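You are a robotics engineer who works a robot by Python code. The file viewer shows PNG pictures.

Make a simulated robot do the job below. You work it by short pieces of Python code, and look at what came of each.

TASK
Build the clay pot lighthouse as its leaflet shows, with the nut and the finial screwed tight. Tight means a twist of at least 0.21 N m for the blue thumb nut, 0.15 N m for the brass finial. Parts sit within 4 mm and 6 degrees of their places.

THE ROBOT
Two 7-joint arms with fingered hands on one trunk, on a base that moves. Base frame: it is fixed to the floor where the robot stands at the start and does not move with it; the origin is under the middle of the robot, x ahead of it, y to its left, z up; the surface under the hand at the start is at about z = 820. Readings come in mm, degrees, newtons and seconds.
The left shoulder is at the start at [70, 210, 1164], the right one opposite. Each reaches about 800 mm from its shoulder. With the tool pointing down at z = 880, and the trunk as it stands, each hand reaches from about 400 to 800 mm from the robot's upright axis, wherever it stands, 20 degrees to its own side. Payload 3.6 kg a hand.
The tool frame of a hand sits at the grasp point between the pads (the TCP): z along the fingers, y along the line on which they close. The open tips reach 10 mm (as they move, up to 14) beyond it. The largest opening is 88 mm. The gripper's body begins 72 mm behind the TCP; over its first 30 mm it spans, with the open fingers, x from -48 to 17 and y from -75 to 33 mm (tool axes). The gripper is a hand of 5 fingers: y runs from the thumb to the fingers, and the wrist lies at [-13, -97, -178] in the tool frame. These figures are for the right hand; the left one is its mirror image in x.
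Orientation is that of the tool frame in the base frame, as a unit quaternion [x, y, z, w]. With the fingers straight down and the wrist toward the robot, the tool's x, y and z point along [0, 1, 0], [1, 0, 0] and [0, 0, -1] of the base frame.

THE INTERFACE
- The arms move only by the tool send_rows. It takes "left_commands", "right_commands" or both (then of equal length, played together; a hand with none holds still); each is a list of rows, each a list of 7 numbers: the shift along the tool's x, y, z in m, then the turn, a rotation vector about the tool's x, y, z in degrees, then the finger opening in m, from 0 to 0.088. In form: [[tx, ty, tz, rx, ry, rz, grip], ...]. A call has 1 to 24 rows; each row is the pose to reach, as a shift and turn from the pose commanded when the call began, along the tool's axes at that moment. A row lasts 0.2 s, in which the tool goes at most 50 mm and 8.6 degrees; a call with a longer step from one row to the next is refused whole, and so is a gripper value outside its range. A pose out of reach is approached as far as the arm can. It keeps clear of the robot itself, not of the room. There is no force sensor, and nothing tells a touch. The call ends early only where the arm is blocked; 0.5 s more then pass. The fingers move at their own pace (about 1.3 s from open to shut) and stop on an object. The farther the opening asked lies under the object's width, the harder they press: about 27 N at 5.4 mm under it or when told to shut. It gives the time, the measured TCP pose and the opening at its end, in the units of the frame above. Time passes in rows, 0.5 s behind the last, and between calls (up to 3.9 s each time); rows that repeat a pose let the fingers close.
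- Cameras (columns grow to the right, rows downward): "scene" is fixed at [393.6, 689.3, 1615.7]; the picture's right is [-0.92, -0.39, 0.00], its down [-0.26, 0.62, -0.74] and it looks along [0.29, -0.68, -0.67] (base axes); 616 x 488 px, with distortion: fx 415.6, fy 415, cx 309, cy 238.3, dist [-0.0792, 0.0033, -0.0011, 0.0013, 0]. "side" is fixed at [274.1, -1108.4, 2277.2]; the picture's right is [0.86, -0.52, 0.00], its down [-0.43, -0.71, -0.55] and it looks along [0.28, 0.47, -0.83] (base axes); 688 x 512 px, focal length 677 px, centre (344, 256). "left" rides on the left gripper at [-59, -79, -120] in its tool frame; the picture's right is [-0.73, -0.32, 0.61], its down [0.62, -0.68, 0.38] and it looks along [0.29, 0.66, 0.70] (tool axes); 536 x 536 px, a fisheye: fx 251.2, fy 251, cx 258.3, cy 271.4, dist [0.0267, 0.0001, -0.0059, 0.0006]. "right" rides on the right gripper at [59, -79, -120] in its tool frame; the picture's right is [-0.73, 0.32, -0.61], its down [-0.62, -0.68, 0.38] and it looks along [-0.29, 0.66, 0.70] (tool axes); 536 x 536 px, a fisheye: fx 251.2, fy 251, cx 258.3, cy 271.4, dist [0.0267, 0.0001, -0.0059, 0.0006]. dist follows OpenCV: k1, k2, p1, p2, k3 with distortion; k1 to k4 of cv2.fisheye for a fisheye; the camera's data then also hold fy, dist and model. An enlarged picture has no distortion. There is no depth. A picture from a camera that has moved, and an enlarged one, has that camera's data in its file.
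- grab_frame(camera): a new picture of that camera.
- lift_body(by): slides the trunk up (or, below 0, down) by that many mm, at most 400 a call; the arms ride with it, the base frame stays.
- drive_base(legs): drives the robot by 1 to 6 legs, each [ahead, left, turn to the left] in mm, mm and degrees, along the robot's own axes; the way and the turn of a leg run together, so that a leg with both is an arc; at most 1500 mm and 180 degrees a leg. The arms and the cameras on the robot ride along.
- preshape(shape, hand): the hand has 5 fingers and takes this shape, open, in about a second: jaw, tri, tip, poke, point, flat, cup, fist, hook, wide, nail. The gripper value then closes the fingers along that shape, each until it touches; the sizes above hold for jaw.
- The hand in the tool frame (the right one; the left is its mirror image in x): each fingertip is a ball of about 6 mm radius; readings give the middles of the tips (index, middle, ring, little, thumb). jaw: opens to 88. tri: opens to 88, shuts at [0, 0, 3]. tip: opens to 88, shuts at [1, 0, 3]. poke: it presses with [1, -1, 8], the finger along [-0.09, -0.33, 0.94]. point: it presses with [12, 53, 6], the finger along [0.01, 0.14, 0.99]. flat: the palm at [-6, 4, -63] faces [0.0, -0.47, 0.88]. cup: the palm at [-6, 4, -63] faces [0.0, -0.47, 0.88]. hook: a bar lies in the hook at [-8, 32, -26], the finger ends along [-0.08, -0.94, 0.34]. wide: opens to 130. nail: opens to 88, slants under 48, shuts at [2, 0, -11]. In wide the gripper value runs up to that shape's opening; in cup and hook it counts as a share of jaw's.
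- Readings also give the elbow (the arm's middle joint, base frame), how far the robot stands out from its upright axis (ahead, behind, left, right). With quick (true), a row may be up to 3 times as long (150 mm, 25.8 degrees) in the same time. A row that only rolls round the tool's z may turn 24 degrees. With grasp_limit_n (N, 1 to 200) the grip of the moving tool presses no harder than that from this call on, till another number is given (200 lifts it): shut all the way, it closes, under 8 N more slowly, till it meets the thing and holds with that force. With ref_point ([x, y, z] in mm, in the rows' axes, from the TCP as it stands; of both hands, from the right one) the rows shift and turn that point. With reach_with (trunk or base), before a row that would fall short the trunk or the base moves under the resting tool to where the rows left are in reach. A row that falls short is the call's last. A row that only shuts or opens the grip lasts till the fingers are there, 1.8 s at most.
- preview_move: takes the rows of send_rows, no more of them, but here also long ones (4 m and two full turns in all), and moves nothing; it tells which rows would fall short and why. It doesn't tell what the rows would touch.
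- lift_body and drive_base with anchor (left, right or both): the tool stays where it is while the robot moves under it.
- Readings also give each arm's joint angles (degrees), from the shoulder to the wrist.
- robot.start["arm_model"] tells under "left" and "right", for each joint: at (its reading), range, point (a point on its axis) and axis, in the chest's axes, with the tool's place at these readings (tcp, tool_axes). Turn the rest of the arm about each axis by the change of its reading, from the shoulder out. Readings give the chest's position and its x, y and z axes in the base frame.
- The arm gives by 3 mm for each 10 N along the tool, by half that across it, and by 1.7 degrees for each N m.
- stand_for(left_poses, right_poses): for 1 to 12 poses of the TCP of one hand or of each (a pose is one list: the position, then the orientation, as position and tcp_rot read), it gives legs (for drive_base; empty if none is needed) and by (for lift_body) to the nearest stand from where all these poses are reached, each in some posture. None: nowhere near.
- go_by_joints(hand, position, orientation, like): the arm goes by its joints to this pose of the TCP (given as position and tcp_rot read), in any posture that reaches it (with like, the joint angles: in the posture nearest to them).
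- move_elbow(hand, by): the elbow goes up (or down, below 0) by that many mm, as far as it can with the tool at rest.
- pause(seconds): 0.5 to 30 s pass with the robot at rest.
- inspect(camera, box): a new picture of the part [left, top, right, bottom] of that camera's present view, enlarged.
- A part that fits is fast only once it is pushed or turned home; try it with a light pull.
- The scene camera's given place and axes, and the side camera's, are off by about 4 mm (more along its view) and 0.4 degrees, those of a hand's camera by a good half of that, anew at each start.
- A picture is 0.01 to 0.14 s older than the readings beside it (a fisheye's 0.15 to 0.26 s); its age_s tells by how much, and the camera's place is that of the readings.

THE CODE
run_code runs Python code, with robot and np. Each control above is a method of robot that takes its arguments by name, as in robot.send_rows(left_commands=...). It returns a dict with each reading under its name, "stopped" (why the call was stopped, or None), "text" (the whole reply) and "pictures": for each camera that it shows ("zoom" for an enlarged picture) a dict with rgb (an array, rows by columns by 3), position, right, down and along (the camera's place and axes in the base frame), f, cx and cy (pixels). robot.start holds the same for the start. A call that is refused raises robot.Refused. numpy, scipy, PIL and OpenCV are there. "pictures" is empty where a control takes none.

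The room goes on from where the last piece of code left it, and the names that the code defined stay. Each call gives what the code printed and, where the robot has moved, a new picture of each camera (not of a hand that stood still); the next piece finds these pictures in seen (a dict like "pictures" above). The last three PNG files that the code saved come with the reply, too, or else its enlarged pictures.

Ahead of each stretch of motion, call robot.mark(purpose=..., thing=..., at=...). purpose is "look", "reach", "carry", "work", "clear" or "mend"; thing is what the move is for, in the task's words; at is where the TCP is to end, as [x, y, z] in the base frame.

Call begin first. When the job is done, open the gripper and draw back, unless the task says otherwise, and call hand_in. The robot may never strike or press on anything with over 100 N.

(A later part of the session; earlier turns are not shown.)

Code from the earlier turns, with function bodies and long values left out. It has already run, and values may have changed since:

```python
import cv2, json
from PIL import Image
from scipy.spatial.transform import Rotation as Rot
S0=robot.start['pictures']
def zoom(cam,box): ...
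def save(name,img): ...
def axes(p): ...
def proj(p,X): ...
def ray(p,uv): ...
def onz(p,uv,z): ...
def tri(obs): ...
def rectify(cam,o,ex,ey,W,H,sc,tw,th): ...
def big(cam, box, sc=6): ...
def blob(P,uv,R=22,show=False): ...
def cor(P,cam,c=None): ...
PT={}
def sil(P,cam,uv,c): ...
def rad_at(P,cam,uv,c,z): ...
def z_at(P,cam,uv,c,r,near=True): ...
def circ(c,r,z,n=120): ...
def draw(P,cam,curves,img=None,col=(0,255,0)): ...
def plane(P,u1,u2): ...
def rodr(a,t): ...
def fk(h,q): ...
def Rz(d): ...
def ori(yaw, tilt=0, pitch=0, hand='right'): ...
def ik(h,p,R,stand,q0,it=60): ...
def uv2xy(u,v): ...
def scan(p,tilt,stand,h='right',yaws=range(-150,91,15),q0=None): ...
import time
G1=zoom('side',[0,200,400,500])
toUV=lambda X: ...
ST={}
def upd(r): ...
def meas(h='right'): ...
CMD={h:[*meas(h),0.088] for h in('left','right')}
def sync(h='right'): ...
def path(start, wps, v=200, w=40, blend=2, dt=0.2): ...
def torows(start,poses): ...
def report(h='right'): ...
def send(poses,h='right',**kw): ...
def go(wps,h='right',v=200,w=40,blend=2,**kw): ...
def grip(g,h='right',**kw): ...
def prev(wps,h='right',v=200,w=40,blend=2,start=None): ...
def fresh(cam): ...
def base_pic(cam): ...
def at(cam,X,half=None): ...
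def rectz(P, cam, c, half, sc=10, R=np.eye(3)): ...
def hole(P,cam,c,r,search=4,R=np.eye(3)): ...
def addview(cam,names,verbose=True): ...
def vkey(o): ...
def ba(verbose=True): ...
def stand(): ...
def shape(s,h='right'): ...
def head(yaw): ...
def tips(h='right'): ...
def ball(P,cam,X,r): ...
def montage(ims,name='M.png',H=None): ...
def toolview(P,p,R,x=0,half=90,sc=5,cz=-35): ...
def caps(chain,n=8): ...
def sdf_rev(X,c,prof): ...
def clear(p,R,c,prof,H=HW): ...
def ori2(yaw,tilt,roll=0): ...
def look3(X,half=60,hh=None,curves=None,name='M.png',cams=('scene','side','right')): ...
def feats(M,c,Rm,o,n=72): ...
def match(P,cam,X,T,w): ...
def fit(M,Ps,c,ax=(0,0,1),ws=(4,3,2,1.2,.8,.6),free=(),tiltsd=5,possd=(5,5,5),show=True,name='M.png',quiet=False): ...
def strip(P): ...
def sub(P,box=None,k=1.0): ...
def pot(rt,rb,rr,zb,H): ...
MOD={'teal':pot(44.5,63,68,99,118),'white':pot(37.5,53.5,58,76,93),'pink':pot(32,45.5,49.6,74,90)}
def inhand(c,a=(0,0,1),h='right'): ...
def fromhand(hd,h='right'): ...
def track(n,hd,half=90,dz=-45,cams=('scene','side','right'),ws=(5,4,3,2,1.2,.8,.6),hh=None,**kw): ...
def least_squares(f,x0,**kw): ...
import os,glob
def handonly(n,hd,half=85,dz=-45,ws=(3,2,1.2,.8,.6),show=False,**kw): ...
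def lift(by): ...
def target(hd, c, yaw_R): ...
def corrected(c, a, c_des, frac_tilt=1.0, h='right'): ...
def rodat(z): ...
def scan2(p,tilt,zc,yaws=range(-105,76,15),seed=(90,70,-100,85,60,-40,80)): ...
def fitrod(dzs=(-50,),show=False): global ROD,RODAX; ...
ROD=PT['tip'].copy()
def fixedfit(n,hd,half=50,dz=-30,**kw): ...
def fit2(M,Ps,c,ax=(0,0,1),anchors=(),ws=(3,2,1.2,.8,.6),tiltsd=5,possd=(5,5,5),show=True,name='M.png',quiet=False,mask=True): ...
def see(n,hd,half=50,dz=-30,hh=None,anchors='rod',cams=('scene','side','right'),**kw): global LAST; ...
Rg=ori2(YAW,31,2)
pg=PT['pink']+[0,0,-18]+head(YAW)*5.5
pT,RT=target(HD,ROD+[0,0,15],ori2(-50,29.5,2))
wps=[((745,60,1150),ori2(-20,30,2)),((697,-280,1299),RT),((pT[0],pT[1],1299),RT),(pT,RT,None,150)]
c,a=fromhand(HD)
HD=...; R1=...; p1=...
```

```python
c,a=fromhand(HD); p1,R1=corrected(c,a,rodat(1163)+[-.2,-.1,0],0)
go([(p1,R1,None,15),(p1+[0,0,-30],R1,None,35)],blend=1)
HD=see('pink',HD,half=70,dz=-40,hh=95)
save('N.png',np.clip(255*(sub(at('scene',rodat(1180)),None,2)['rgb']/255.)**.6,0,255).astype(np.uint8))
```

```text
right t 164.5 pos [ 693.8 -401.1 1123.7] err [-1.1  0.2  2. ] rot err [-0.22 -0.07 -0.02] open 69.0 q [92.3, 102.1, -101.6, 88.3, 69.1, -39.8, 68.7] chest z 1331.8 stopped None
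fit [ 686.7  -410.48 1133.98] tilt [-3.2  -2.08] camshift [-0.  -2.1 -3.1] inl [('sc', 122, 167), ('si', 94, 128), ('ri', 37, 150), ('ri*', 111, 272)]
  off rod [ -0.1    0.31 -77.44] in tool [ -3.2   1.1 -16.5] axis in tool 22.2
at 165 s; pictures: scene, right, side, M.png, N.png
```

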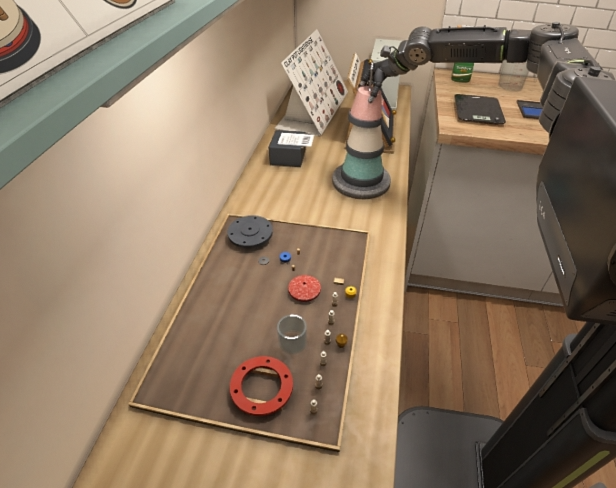

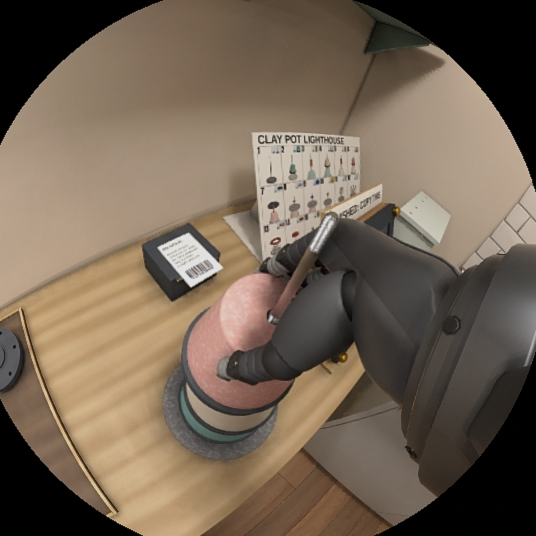

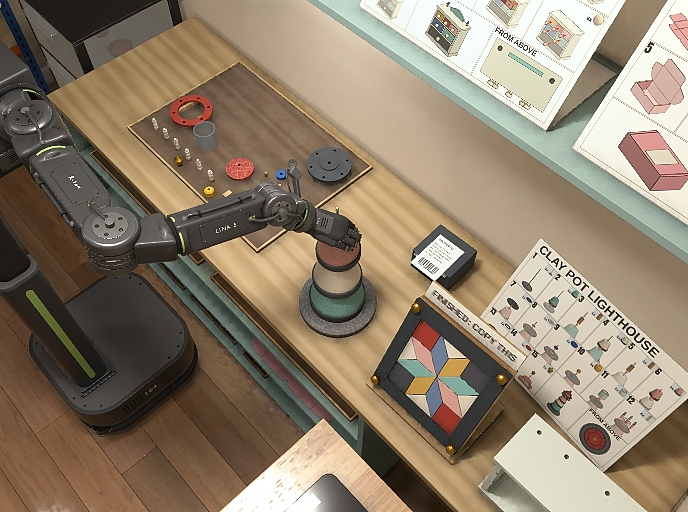

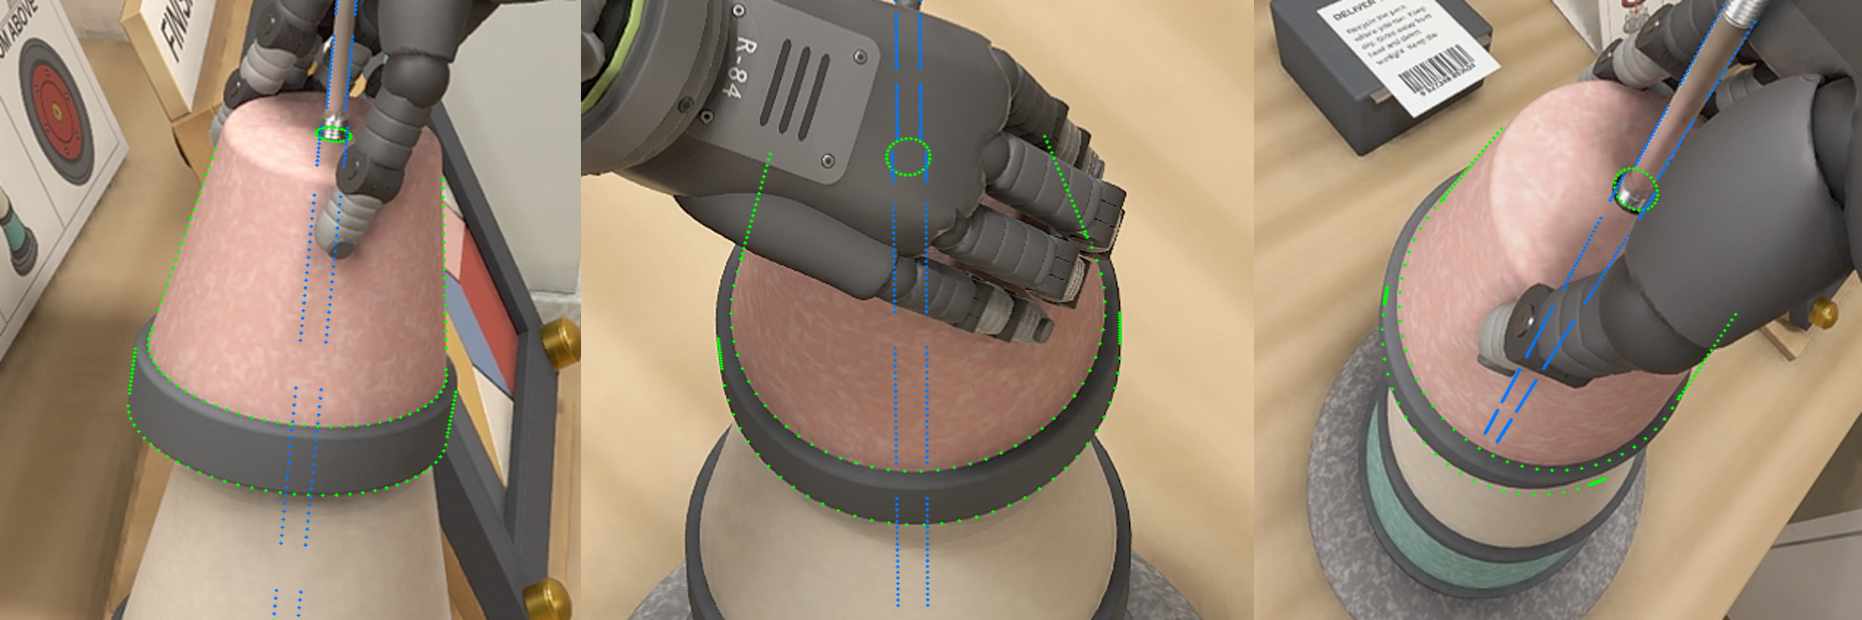

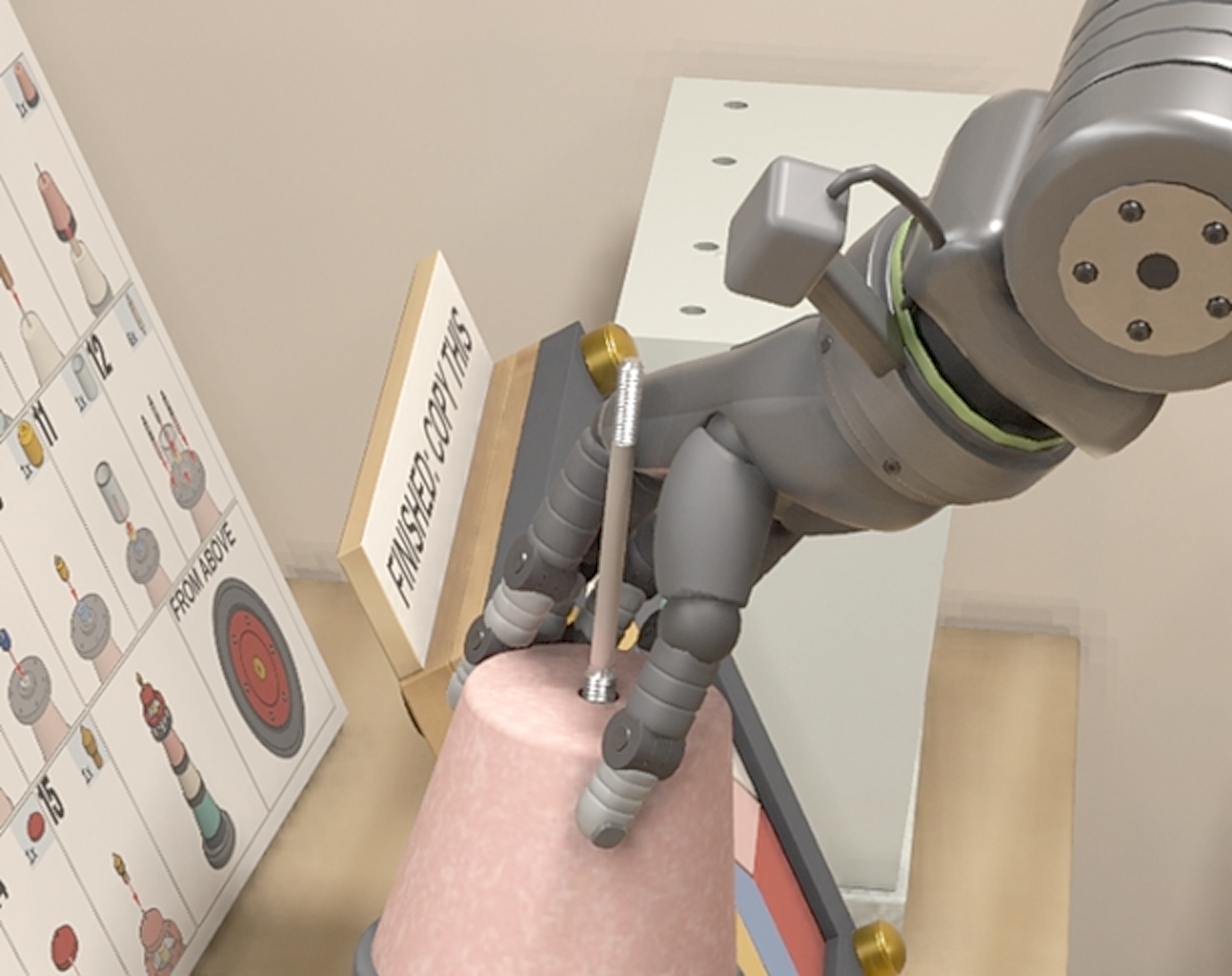

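```python
c,a=fromhand(HD); p1,R1=corrected(c,a,rodat(1115),0.3)
go([(p1,R1,None,22)],w=5,blend=1)
HD=see('pink',HD,half=70,dz=-40,cams=('scene','side'),show=False)
robot.mark(purpose='clear',thing='the pink clay pot',at=(p1+[0,0,35]-head(-50)*55).tolist())
grip(88)
c_,a_,_=fit2(MOD['pink'],[at(c,rodat(1075),75) for c in('scene','side')],rodat(1112)); ZP=c_[2]
```

```text
right t 166.1 pos [ 694.8 -400.8 1102.6] err [-0.   0.9  0.1] rot err [-0.03  0.18  0.  ] open 69.0 q [90.6, 101.0, -103.6, 87.3, 68.1, -37.5, 70.4] chest z 1331.8 stopped None
fit [ 686.38 -410.12 1113.84] tilt [-1.53 -1.07] camshift [0. 0. 0.] inl [('sc', 123, 167), ('si', 97, 126)]
  off rod [ -0.42   0.66 -97.58] in tool [ -6.6   1.7 -15.4] axis in tool 22.9
right t 171.2 pos [ 694.9 -400.7 1102.8] err [0.1 1.  0.3] rot err [-0.07  0.28  0.01] open 81.5 q [90.6, 100.9, -103.6, 87.2, 68.2, -37.4, 70.3] chest z 1331.8 stopped None
fit [ 686.06 -410.   1111.76] tilt [0.04 0.03] camshift [0. 0. 0.] inl [('sc', 134, 168), ('si', 105, 129)]
at 172 s; pictures: scene, right, side, M.png
```

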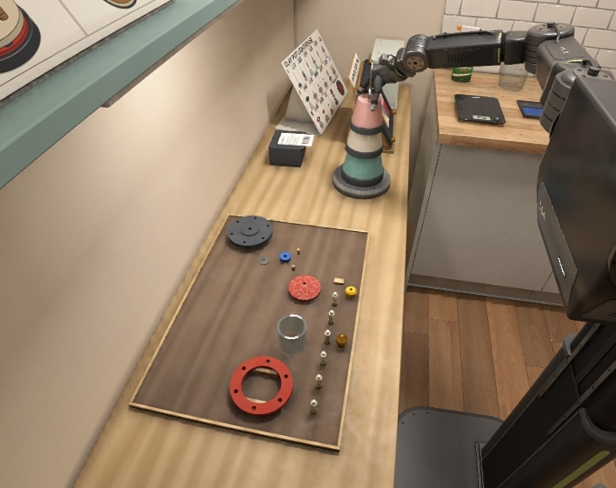

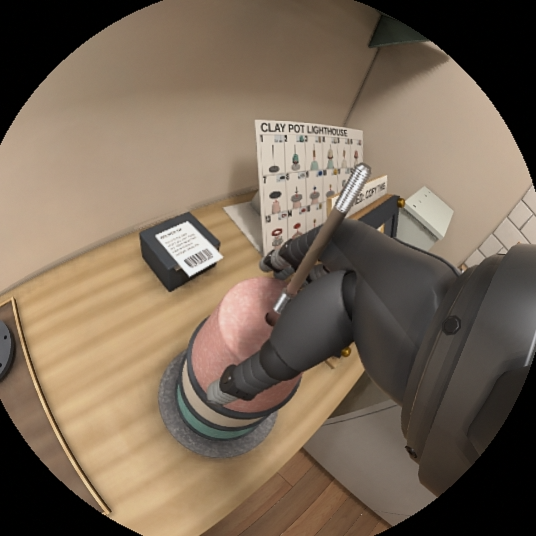

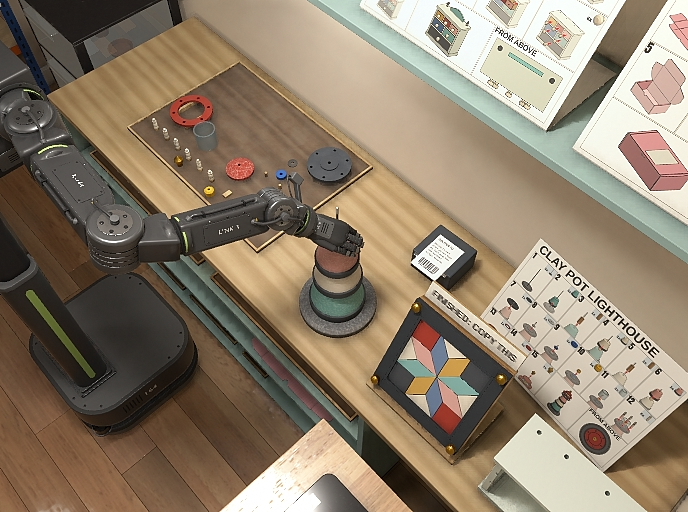

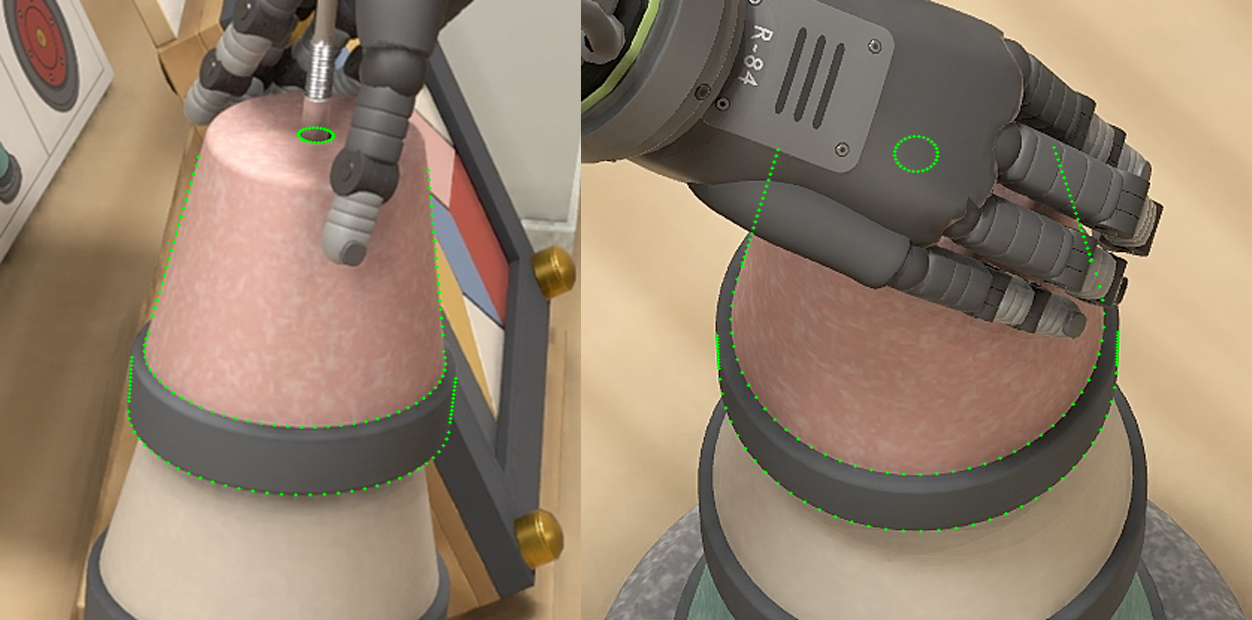

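```python
S=robot.start; Rs=Rot.from_quat(S['right_tcp_rot']).as_matrix(); Pr=S0['right']
PTOOL=dict(strip(Pr),position=Rs.T@(Pr['position']-np.array(S['right_position'])),right=Rs.T@Pr['right'],down=Rs.T@Pr['down'],along=Rs.T@Pr['along']); print(PTOOL)
fs=sorted(glob.glob('pics/*_right.png')); 
info=[]
for f in fs:
    j=json.load(open(f.replace('.png','.json'))) if os.path.exists(f.replace('.png','.json')) else None
    info.append((f,None if j is None else np.round(j['position'])))
for i in info: print(i)
```

```text
{'position': array([  58.7       ,  -80.94479704, -121.77150665]), 'right': array([-0.7256    ,  0.32208103, -0.60811355]), 'down': array([-0.6242    , -0.68001524,  0.3844252 ]), 'along': array([-0.2897    ,  0.6585671 ,  0.69443979]), 'f': 251.2, 'cx': 258.3, 'cy': 271.4, 'fy': 251.0, 'dist': array([ 0.0267,  0.0001, -0.0059,  0.0006]), 'model': 'fisheye', 'age_s': 0.247}
('pics/000_right.png', array([ 445., -158., 1282.]))
('pics/001_right.png', array([ 445., -158., 1282.]))
('pics/080_right.png', array([ 445., -158., 1282.]))
('pics/084_right.png', array([ 601.,   92., 1371.]))
('pics/085_right.png', array([ 601.,   92., 1371.]))
('pics/121_right.png', array([ 698.,  125., 1109.]))
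('pics/122_right.png', array([ 698.,  125., 1109.]))
('pics/137_right.png', array([ 694.,  189., 1052.]))
('pics/141_right.png', array([ 694.,  189., 1052.]))
('pics/143_right.png', array([ 696.,  190., 1076.]))
('pics/146_right.png', array([ 696.,  190., 1076.]))
('pics/154_right.png', array([ 724.,  240., 1075.]))
('pics/157_right.png', array([ 724.,  240., 1075.]))
('pics/161_right.png', array([ 725.,  239., 1088.]))
('pics/163_right.png', array([ 725.,  239., 1088.]))
('pics/168_right.png', array([ 719.,  240., 1067.]))
('pics/173_right.png', array([ 719.,  241., 1069.]))
('pics/175_right.png', array([ 719.,  241., 1069.]))
('pics/182_right.png', array([ 721.,  241., 1074.]))
('pics/184_right.png', array([ 721.,  241., 1074.]))
('pics/188_right.png', array([ 720.,  242., 1098.]))
('pics/190_right.png', array([ 720.,  242., 1098.]))
('pics/194_right.png', array([ 719.,  242., 1074.]))
('pics/196_right.png', array([ 719.,  242., 1074.]))
('pics/197_right.png', array([ 719.,  242., 1074.]))
('pics/200_right.png', array([ 720.,  242., 1080.]))
('pics/203_right.png', array([ 721.,  241., 1080.]))
('pics/206_right.png', array([ 721.,  241., 1080.]))
('pics/211_right.png', array([ 721.,  241., 1080.]))
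('pics/217_right.png', array([ 721.,  242., 1136.]))
('pics/220_right.png', array([ 722.,  242., 1215.]))
('pics/223_right.png', array([ 722.,  242., 1215.]))
('pics/224_right.png', array([ 722.,  242., 1215.]))
('pics/227_right.png', array([ 627., -349., 1352.]))
('pics/231_right.png', array([ 627., -349., 1352.]))
('pics/235_right.png', array([ 630., -349., 1275.]))
('pics/242_right.png', array([ 627., -351., 1100.]))
('pics/248_right.png', array([ 628., -350., 1094.]))
('pics/257_right.png', array([ 728.,   85., 1074.]))
('pics/258_right.png', array([ 728.,   85., 1074.]))
('pics/273_right.png', array([ 737.,  106., 1013.]))
('pics/278_right.png', array([ 736.,  106., 1074.]))
('pics/280_right.png', array([ 736.,  106., 1074.]))
('pics/283_right.png', array([ 736.,  106., 1074.]))
('pics/287_right.png', array([ 635., -349., 1401.]))
('pics/290_right.png', array([ 635., -349., 1401.]))
('pics/295_right.png', array([ 641., -344., 1330.]))
('pics/297_right.png', array([ 641., -344., 1330.]))
('pics/301_right.png', array([ 640., -342., 1268.]))
('pics/306_right.png', array([ 639., -344., 1150.]))
('pics/308_right.png', array([ 639., -344., 1150.]))
('pics/319_right.png', array([ 587.,  -42., 1115.]))
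('pics/320_right.png', array([ 587.,  -42., 1115.]))
('pics/331_right.png', array([ 594.,  -22., 1040.]))
('pics/336_right.png', array([ 596.,  -22., 1063.]))
('pics/338_right.png', array([ 596.,  -22., 1063.]))
('pics/343_right.png', array([ 635., -343., 1341.]))
('pics/345_right.png', array([ 635., -343., 1341.]))
('pics/349_right.png', array([ 635., -343., 1267.]))
('pics/354_right.png', array([ 634., -342., 1163.]))
('pics/356_right.png', array([ 634., -342., 1163.]))
('pics/362_right.png', array([ 634., -342., 1157.]))
('pics/365_right.png', array([ 800.,   98., 1073.]))
('pics/374_right.png', array([ 810.,  112., 1074.]))
('pics/376_right.png', array([ 810.,  112., 1074.]))
('pics/382_right.png', array([ 633., -346., 1398.]))
('pics/384_right.png', array([ 633., -346., 1398.]))
('pics/388_right.png', array([ 640., -342., 1331.]))
('pics/393_right.png', array([ 642., -342., 1225.]))
('pics/395_right.png', array([ 642., -342., 1225.]))
('pics/398_right.png', array([ 642., -342., 1222.]))
('pics/403_right.png', array([ 705.,  366., 1089.]))
('pics/409_right.png', array([ 705.,  366., 1089.]))
('pics/414_right.png', array([ 712.,  387., 1036.]))
('pics/419_right.png', array([ 713.,  389., 1059.]))
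('pics/421_right.png', array([ 713.,  389., 1059.]))
('pics/428_right.png', array([ 632., -348., 1343.]))
('pics/430_right.png', array([ 632., -348., 1343.]))
('pics/437_right.png', array([ 645., -340., 1289.]))
('pics/439_right.png', array([ 645., -340., 1289.]))
('pics/443_right.png', array([ 644., -339., 1258.]))
('pics/446_right.png', array([ 644., -339., 1258.]))
('pics/453_right.png', array([ 645., -338., 1238.]))
at 172 s; pictures: none, as the robot has not moved
```

```python
PTOOL['position']=np.array([59,-79.3,-120.2])
ims=[]
for n in('122','248','362','453'):
    P=dict(PTOOL,rgb=np.array(Image.open('pics/%s_right.png'%n).convert('RGB')),cam='right')
    sc=7; half=34; Rv=np.array([[0,0,1],[1,0,0],[0,1,0.]]); c=np.array([0,-52,-15.])
    im=np.clip(255*(rectz(P,'right',c,half,sc,Rv)/255.)**.55,0,255).astype(np.uint8)
    for k in range(-80,-19,10): u=int((k+52+half)*sc); cv2.line(im,(u,0),(u,999),(0,200,0),1); cv2.putText(im,str(k),(u+2,12),0,.45,(0,0,255))
    for k in range(-40,19,10): v=int((k+15+half)*sc); cv2.line(im,(0,v),(999,v),(0,200,0),1); cv2.putText(im,str(k),(2,v-2),0,.45,(0,0,255))
    ims.append(im)
montage(ims)
```

```text
at 172 s; pictures: M.png
```

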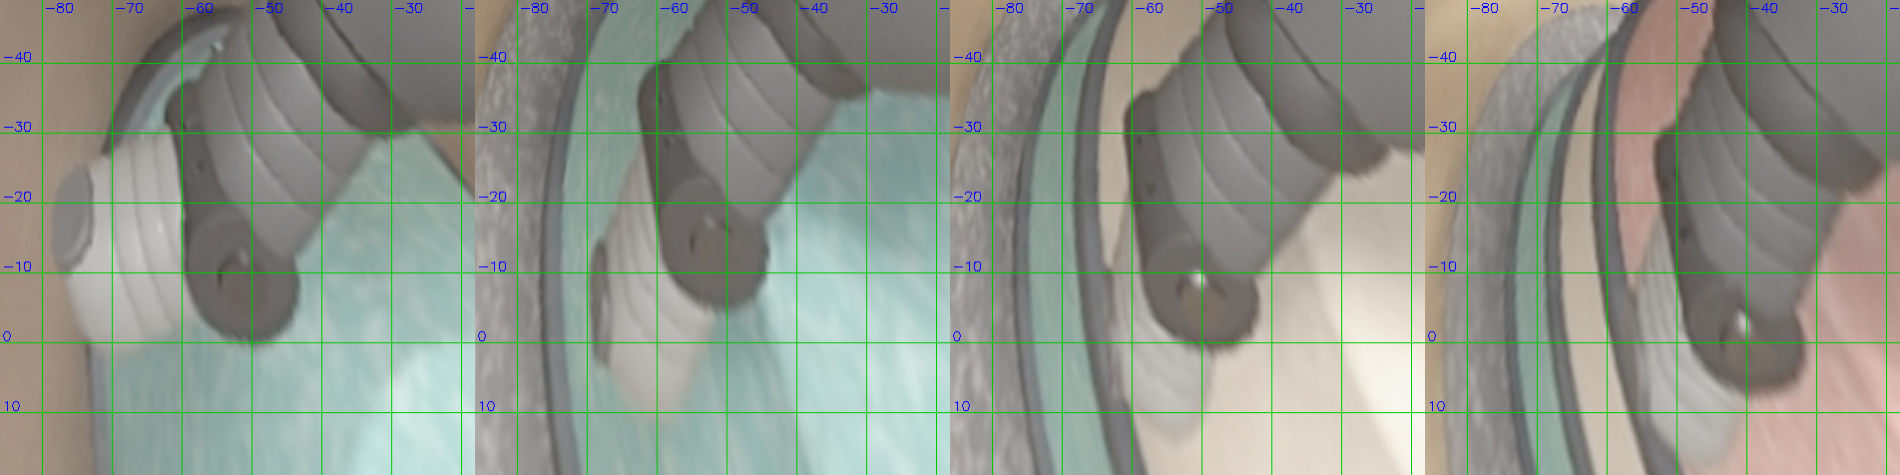

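```python
SEEDS={'right':[(90,70,-100,85,60,-40,80),(60,25,-88,60,30,-30,110),(30,40,-30,80,30,-50,60)],'left':[(90,70,-100,85,60,-40,80),(60,25,-88,60,30,-30,110),(30,40,-30,80,30,-50,60)]}
def best(h,p,R,st,it=45):
    b=None
    for s_ in SEEDS[h][:2]:
        q,err,mg,pt=ik(h,p,R,st,s_,it)
        if err<2 and (b is None or mg>b[2]): b=(q,err,mg,pt)
    return b
def pair(c,yaw,D=62,tilt=35): return {'right':(np.array(c)-head(yaw)*D,ori(yaw,tilt)),'left':(np.array(c)+head(yaw)*D,ori(yaw,tilt,hand='left'))}
def pm(c,yaw,st):
    o=[]
    for h,(p,R) in pair(c,yaw).items():
        b=best(h,p,R,st); o.append(-1 if b is None else int(b[2]))
    return o
t0=time.time()
for (u,v,hd_) in [(150,-100,-15),(160,-150,-5),(160,-200,0)]:
    xy=uv2xy(u,v); print('stand',xy.round(0),hd_)
    for zc in (1200,1260,1320): print('  pick',zc,[(y,pm((886,-32,840),y,(*xy,hd_,zc))) for y in (-15,0,15,30)])
    for zc in (1260,1320,1390):
        print('  hi  ',zc,[(y,pm((687,-411,1222),y,(*xy,hd_,zc))) for y in (-55,-40,-25,-10)])
print(time.time()-t0)
```

```text
stand [168. -66.] -15
  pick 1200 [(-15, [-1, 25]), (0, [-1, 56]), (15, [-1, 55]), (30, [-1, 35])]
  pick 1260 [(-15, [-1, -1]), (0, [-1, 22]), (15, [-1, 61]), (30, [-1, 41])]
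  pick 1320 [(-15, [-1, -1]), (0, [-1, -1]), (15, [-1, 43]), (30, [-1, 50])]
  hi   1260 [(-55, [12, -1]), (-40, [21, 26]), (-25, [26, 29]), (-10, [23, 24])]
  hi   1320 [(-55, [14, 7]), (-40, [27, 28]), (-25, [33, 33]), (-10, [29, 24])]
  hi   1390 [(-55, [18, 7]), (-40, [30, 28]), (-25, [42, 33]), (-10, [37, 25])]
stand [ 188. -112.] -5
  pick 1200 [(-15, [24, -1]), (0, [-1, 49]), (15, [-1, 57]), (30, [-1, 39])]
  pick 1260 [(-15, [-1, -1]), (0, [-1, 25]), (15, [-1, 55]), (30, [-1, 46])]
  pick 1320 [(-15, [-1, -1]), (0, [-1, -1]), (15, [-1, 35]), (30, [-1, 50])]
  hi   1260 [(-55, [0, -1]), (-40, [13, 21]), (-25, [22, 27]), (-10, [23, 25])]
  hi   1320 [(-55, [4, 6]), (-40, [14, 22]), (-25, [24, 28]), (-10, [32, 26])]
  hi   1390 [(-55, [7, 6]), (-40, [14, 23]), (-25, [24, 28]), (-10, [37, 27])]
stand [ 199. -161.] 0
  pick 1200 [(-15, [27, -1]), (0, [21, 42]), (15, [-1, 55]), (30, [-1, 44])]
  pick 1260 [(-15, [18, -1]), (0, [-1, 9]), (15, [-1, 38]), (30, [-1, 51])]
  pick 1320 [(-15, [-1, -1]), (0, [-1, -1]), (15, [-1, 26]), (30, [-1, 49])]
  hi   1260 [(-55, [-1, 10]), (-40, [6, 24]), (-25, [16, 30]), (-10, [23, 26])]
  hi   1320 [(-55, [-1, 12]), (-40, [4, 25]), (-25, [13, 30]), (-10, [25, 26])]
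  hi   1390 [(-55, [-1, 13]), (-40, [4, 25]), (-25, [13, 31]), (-10, [25, 27])]
9.629361867904663
at 172 s; pictures: none, as the robot has not moved
```

```python
def tower_r(z): return np.interp(z,[826,850,851,945,946,1020,1021,1112,1113,1211],[95,95,68,50,58,42,50,32,4,3])
def armclear(pt,tcp):
    X=np.vstack([np.linspace(pt[1],pt[3],12),np.linspace(pt[3],pt[5],14)])
    zs=np.arange(830,1212,8.); d=np.hypot(np.maximum(np.linalg.norm(X[:,None,:2]-ROD[:2],axis=2)-tower_r(zs)[None],0),X[:,None,2]-zs[None])
    return d.min()-55
def pm(c,yaw,st,tilt=35):
    o=[]
    for h,(p,R) in pair(c,yaw,tilt=tilt).items():
        b=best(h,p,R,st); o.append('-' if b is None else '%d(e%d%s)'%(b[2],b[0][3],',c%d'%armclear(b[3],p) if h=='right' else ''))
    return ' '.join(o)
for (u,v,hd_) in [(172,-90,12),(172,-130,8),(168,-130,3),(172,-170,8)]:
    xy=uv2xy(u,v); print('stand',u,v,xy.round(0),hd_)
    for zc in (1150,1200,1250): print('  pick',zc,[(y,pm((886,-32,840),y,(*xy,hd_,zc))) for y in (-8,2,12,22)])
    for zc in (1270,1350):
        print('  hi  ',zc,[(y,pm((687,-411,1222),y,(*xy,hd_,zc))) for y in (-35,-25,-15,-5)])
        print('  lo  ',zc,[(y,pm((687,-411,1105),y,(*xy,hd_,zc))) for y in (-35,-25,-15,-5)])
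```

```text
stand 172 -90 [187. -51.] 12
  pick 1150 [(-8, '51(e77,c7) -'), (2, '55(e67,c2) 14(e16)'), (12, '48(e54,c6) 28(e45)'), (22, '30(e32,c37) 31(e56)')]
  pick 1200 [(-8, '57(e70,c19) -'), (2, '53(e60,c17) -'), (12, '42(e44,c27) 22(e31)'), (22, '- 27(e46)')]
  pick 1250 [(-8, '57(e61,c36) -'), (2, '16(e48,c54) -'), (12, '22(e24,c66) -'), (22, '- 19(e29)')]
  hi   1270 [(-35, '22(e121,c194) -'), (-25, '28(e113,c194) -'), (-15, '24(e105,c194) -'), (-5, '18(e95,c194) -')]
  lo   1270 [(-35, '19(e124,c144) -'), (-25, '28(e115,c144) -'), (-15, '32(e107,c144) -'), (-5, '35(e98,c144) -')]
  hi   1350 [(-35, '19(e124,c194) -'), (-25, '27(e116,c194) -'), (-15, '32(e107,c194) -'), (-5, '29(e98,c194) -')]
  lo   1350 [(-35, '23(e120,c144) -'), (-25, '31(e112,c144) -'), (-15, '35(e103,c144) -'), (-5, '33(e94,c145) -')]
stand 172 -130 [196. -90.] 8
  pick 1150 [(-8, '48(e73,c-3) -'), (2, '53(e63,c-7) 37(e43)'), (12, '47(e49,c-1) 43(e58)'), (22, '19(e21,c40) 44(e68)')]
  pick 1200 [(-8, '51(e66,c10) -'), (2, '49(e55,c8) 27(e29)'), (12, '36(e38,c22) 38(e49)'), (22, '- 41(e60)')]
  pick 1250 [(-8, '46(e55,c29) -'), (2, '11(e42,c50) -'), (12, '- 31(e34)'), (22, '- 36(e48)')]
  hi   1270 [(-35, '15(e128,c194) -'), (-25, '23(e120,c194) 3(e52)'), (-15, '25(e112,c194) 6(e63)'), (-5, '20(e104,c194) 6(e69)')]
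  lo   1270 [(-35, '13(e130,c144) -'), (-25, '20(e123,c144) 4(e55)'), (-15, '28(e115,c144) 6(e66)'), (-5, '37(e106,c144) 6(e72)')]
  hi   1350 [(-35, '12(e131,c194) -'), (-25, '20(e123,c194) 4(e55)'), (-15, '28(e115,c194) 6(e66)'), (-5, '34(e106,c194) 6(e72)')]
  lo   1350 [(-35, '16(e127,c144) -'), (-25, '24(e119,c144) 2(e50)'), (-15, '32(e111,c144) 5(e61)'), (-5, '39(e103,c144) 6(e68)')]
stand 168 -130 [192. -91.] 3
  pick 1150 [(-8, '45(e64,c10) 27(e29)'), (2, '42(e53,c8) 47(e52)'), (12, '32(e34,c25) 51(e65)'), (22, '- 44(e73)')]
  pick 1200 [(-8, '42(e56,c26) -'), (2, '38(e43,c28) 39(e41)'), (12, '- 47(e56)'), (22, '- 49(e66)')]
  pick 1250 [(-8, '36(e44,c48) -'), (2, '19(e21,c63) 11(e13)'), (12, '- 41(e44)'), (22, '- 44(e56)')]
  hi   1270 [(-35, '18(e125,c194) 5(e44)'), (-25, '25(e118,c194) 11(e59)'), (-15, '24(e110,c194) 13(e69)'), (-5, '20(e101,c194) 13(e75)')]
  lo   1270 [(-35, '15(e128,c144) 7(e48)'), (-25, '22(e121,c144) 12(e62)'), (-15, '31(e112,c144) 13(e71)'), (-5, '40(e103,c144) 13(e77)')]
  hi   1350 [(-35, '15(e128,c194) 7(e48)'), (-25, '22(e121,c194) 12(e62)'), (-15, '30(e113,c194) 14(e72)'), (-5, '34(e104,c194) 13(e77)')]
  lo   1350 [(-35, '19(e124,c144) 5(e42)'), (-25, '26(e117,c144) 10(e57)'), (-15, '34(e109,c144) 13(e67)'), (-5, '42(e100,c144) 12(e74)')]
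stand 172 -170 [ 204. -129.] 8
  pick 1150 [(-8, '44(e73,c-19) 9(e11)'), (2, '48(e64,c-24) 43(e47)'), (12, '44(e50,c-19) 48(e62)'), (22, '24(e26,c16) 47(e71)')]
  pick 1200 [(-8, '47(e65,c-4) -'), (2, '45(e55,c-7) 33(e35)'), (12, '37(e39,c4) 44(e53)'), (22, '- 47(e64)')]
  pick 1250 [(-8, '42(e55,c16) -'), (2, '39(e43,c17) -'), (12, '- 37(e39)'), (22, '- 42(e53)')]
  hi   1270 [(-35, '9(e134,c194) 7(e52)'), (-25, '15(e128,c194) 12(e65)'), (-15, '23(e120,c194) 14(e75)'), (-5, '23(e112,c194) 14(e81)')]
  lo   1270 [(-35, '6(e137,c144) 9(e55)'), (-25, '13(e130,c144) 13(e68)'), (-15, '21(e122,c144) 15(e77)'), (-5, '29(e114,c144) 14(e83)')]
  hi   1350 [(-35, '5(e138,c194) 9(e56)'), (-25, '13(e130,c194) 13(e69)'), (-15, '20(e123,c194) 15(e78)'), (-5, '28(e115,c194) 14(e84)')]
  lo   1350 [(-35, '10(e133,c144) 7(e50)'), (-25, '17(e126,c144) 12(e64)'), (-15, '24(e119,c144) 14(e74)'), (-5, '32(e111,c144) 14(e80)')]
at 172 s; pictures: none, as the robot has not moved
```

```python
g1=cor(G1,'side')
for u in [(326,162),(402,245),(416,262),(455,302),(290,130)]:
    print(u,[toUV(onz(g1,u,z)) for z in (200,300,400,500)])
def pv(c,yaw,st,tilt=35):
    m=[];cl=999
    for h,(p,R) in pair(c,yaw,tilt=tilt).items():
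        b=best(h,p,R,st,35)
        if b is None: return -1,0,0
        m.append(b[2]); cl=min(cl,armclear(b[3],p))
    return min(min(m),cl/1.6),np.round(m),round(cl)
res_=[]
for u,hd_ in [(175,12),(168,7),(160,2)]:
    for v in (-60,-90,-120):
        for zc in (1180,1215):
            for y in (2,9,16):
                res_.append((pv((886,-32,840),y,(*uv2xy(u,v),hd_,zc)),u,v,hd_,zc,y))
res_.sort(key=lambda r:-r[0][0])
for r in res_[:8]: print(r)
```

```text
(326, 162) [array([467.,  92., 200.]), array([446.,  33., 300.]), array([425., -27., 400.]), array([403., -86., 500.])]
(402, 245) [array([ 463., -166.,  200.]), array([ 442., -213.,  300.]), array([ 421., -260.,  400.]), array([ 400., -307.,  500.])]
(416, 262) [array([ 460., -214.,  200.]), array([ 439., -259.,  300.]), array([ 418., -303.,  400.]), array([ 397., -348.,  500.])]
(455, 302) [array([ 461., -331.,  200.]), array([ 440., -371.,  300.]), array([ 419., -410.,  400.]), array([ 399., -449.,  500.])]
(290, 130) [array([458., 208., 200.]), array([438., 143., 300.]), array([417.,  78., 400.]), array([396.,  13., 500.])]
((np.float64(29.803921205734127), array([36., 36.]), 48), 160, -90, 2, 1180, 2)
((np.float64(28.682044514314573), array([33., 29.]), 62), 160, -60, 2, 1180, 2)
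((np.float64(28.12745804232148), array([28., 29.]), 53), 168, -90, 7, 1215, 9)
((np.float64(27.692850810856978), array([36., 28.]), 48), 168, -60, 7, 1180, 9)
((np.float64(25.84239145746079), array([26., 30.]), 56), 160, -120, 2, 1215, 2)
((np.float64(23.89155328641378), array([30., 24.]), 46), 175, -90, 12, 1215, 16)
((np.float64(23.459634730180383), array([32., 35.]), 38), 168, -120, 7, 1215, 9)
((np.float64(22.11321264101825), array([36., 22.]), 42), 175, -60, 12, 1180, 16)
at 172 s; pictures: none, as the robot has not moved
```

```python
def drive(x,y,hd_,**kw):
    x0,y0,h0=ST['robot x, y, heading']; t=hd_-h0; d=Rz(-h0-t/2)[:2,:2]@[x-x0,y-y0]
    r=upd(robot.drive_base(legs=[[float(d[0]),float(d[1]),float(t)]],**kw)); print('drive',d.round(0),round(t,1),'->',ST['robot x, y, heading'],ST['stopped'])
    if r['stopped']: print(r['text'])
    for h in CMD: sync(h)
PY=2; DC=PT['deck'].copy(); pp=pair([DC[0],DC[1],1045],PY,D=80)
robot.mark(purpose='reach',thing='the black deck, with both hands',at=[888,-96,840])
Rc=CMD['right'][1]; p0=CMD['right'][0]
wps=[(p0+[0,0,35]-head(-50)*52,Rc,None,120),((600,-412,1145),Rc),((598,-300,1145),Rc),(pp['right'][0],pp['right'][1],88)]
prev(wps); go(wps,v=235); print(ST['right_elbow'])
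xy=uv2xy(156,-75); drive(xy[0],xy[1],2,anchor='right'); report(); report('left'); print(ST['right_elbow'])
```

```text
18 rows; every row is in reach
right fingertips at the last pose, as now bent (base frame): [[936.0, -104.0, 1046.0], [938.0, -115.0, 1038.0], [940.0, -128.0, 1032.0], [936.0, -148.0, 1037.0], [839.0, -112.0, 1044.0]]
right t 175.5 pos [ 889.3 -109.5 1046.6] err [0.1 2.1 1.6] rot err [0.25 0.17 0.18] open 81.5 q [71.3, 39.2, -80.8, 19.1, 136.0, -49.1, -22.5] chest z 1337.4 stopped None
[517.9, -158.8, 1259.3]
drive [  15. -191.] -10.8 -> [164.9, -37.6, 1.8] None
right t 180.2 pos [ 890.1 -110.1 1045. ] err [0. 0. 0.] rot err [0. 0. 0.] open 81.5 q [81.9, 22.6, -107.4, 49.3, 119.1, -22.5, 22.3] chest z 1333.1 stopped None
left t 180.2 pos [ 455.2  400.2 1190.8] err [0. 0. 0.] rot err [0. 0. 0.] open 87.8 q [106.9, 131.6, -92.8, 138.1, 84.7, -63.9, 39.0] chest z 1333.1 stopped None
[538.3, -331.4, 1285.3]
at 180 s; pictures: scene, right, left, side
```

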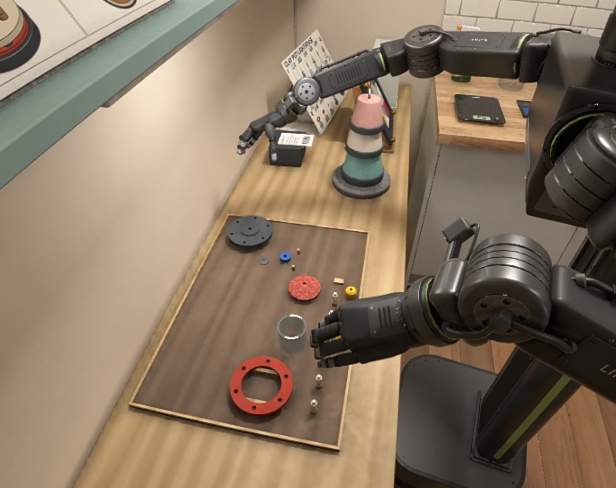

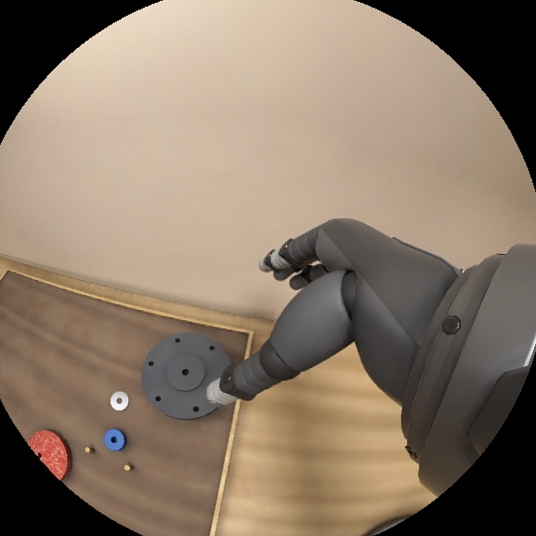

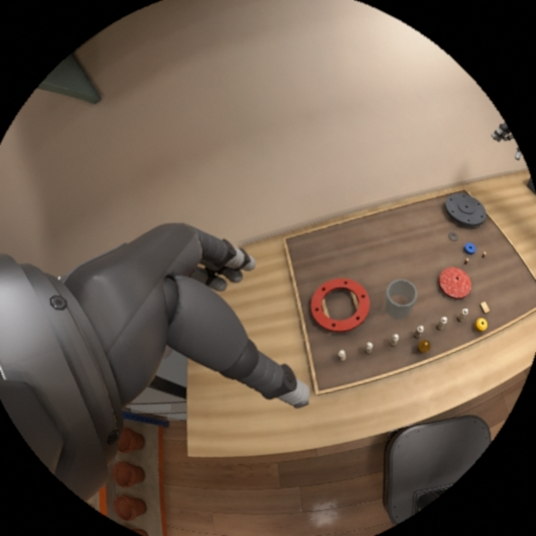

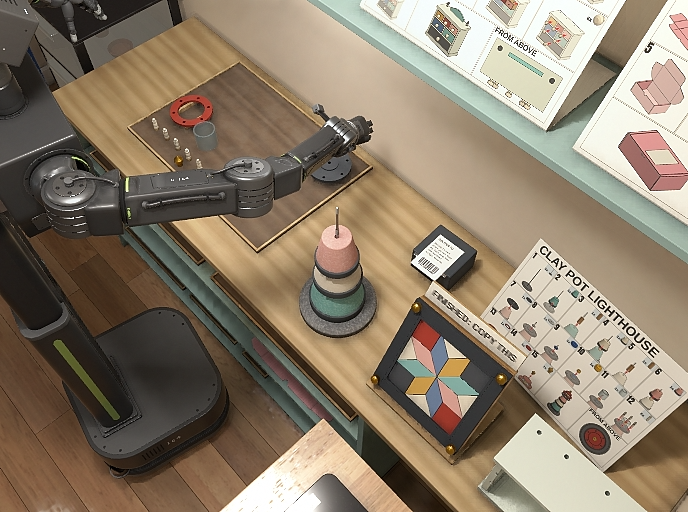

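```python
robot.mark(purpose='reach',thing='the black deck, with both hands',at=[884,30,840])
wps=[(pp['left'][0],pp['left'][1],88)]
prev(wps,'left'); go(wps,'left',v=235); print(ST['left_elbow'])
shape('tip','left'); shape('tip','right')
lift(-146); report('left'); print(ST['right_elbow'],ST['left_elbow'])
addview('right',['deck','d0','d1','d2','d3','d4','d5','nut']); addview('left',['deck','d0','d1','d2','d3','d4','d5','nut'])
```

```text
17 rows; every row is in reach
left fingertips at the last pose, as now bent (base frame): [[933.0, 43.0, 1046.0], [933.0, 54.0, 1037.0], [933.0, 67.0, 1031.0], [930.0, 87.0, 1037.0], [834.0, 44.0, 1044.0]]
left t 184.6 pos [ 882.9   46.9 1043.5] err [-0.7 -1.4 -1.5] rot err [0.36 0.05 0.03] open 87.8 q [78.7, 20.5, -100.3, 49.9, 102.9, -23.7, 33.6] chest z 1336.1 stopped None
[519.9, 260.9, 1274.5]
tip 85.9 [[0.0, 48.0, 1.6], [7.6, -3.2, -37.5], [20.6, -5.0, -44.6], [31.7, -7.4, -47.6], [-0.5, -50.1, 0.8]]
tip 82.8 [[1.5, 50.2, 2.2], [-7.8, -2.5, -38.3], [-20.7, -6.7, -41.9], [-30.6, -7.6, -48.1], [-0.1, -49.9, 1.3]]
right t 188.9 pos [ 889.4 -112.   899.8] err [-0.7 -1.9  0.8] rot err [ 0.15  0.   -0.  ] open 82.8 q [82.4, 23.1, -107.8, 50.4, 118.6, -22.1, 23.2] chest z 1187.0 stopped None
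left t 188.9 pos [884.2  46.4 898.1] err [ 0.6 -1.9 -0.9] rot err [ 0.26 -0.16  0.18] open 85.9 q [79.5, 20.5, -101.3, 50.1, 104.0, -23.6, 33.5] chest z 1187.0 stopped None
[538.3, -334.3, 1141.3] [520.7, 262.0, 1127.9]
right deck [-0.3  0.6] 4.8 0.01 True
right d0 [-0.3  0.3] 3.89 0.01 True
right d1 [-0.6  0.4] 3.89 0.01 True
right d2 [-0.7  0.9] 3.88 0.01 True
right d3 [-0.4  1.1] 3.89 0.01 True
right d4 [-0.  1.] 3.89 0.01 True
right d5 [-0.   0.6] 3.89 0.01 True
right nut [-1.3  1.3] 4.37 0.03 True
left deck [-0.2  1.4] 4.75 0.01 True
left d0 [-0.   1.3] 3.82 0.02 True
left d1 [-0.3  1.3] 3.82 0.02 True
left d2 [-0.4  1.4] 3.84 0.01 True
left d3 [-0.2  1.6] 3.85 0.01 True
left d4 [0.  1.7] 3.85 0.01 True
left d5 [0.1 1.5] 3.83 0.01 True
left nut [-0.6  1.5] 4.34 0.03 True
at 189 s; pictures: scene, right, left, side, 478_zoom.png, 479_zoom.png, 480_zoom.png
```

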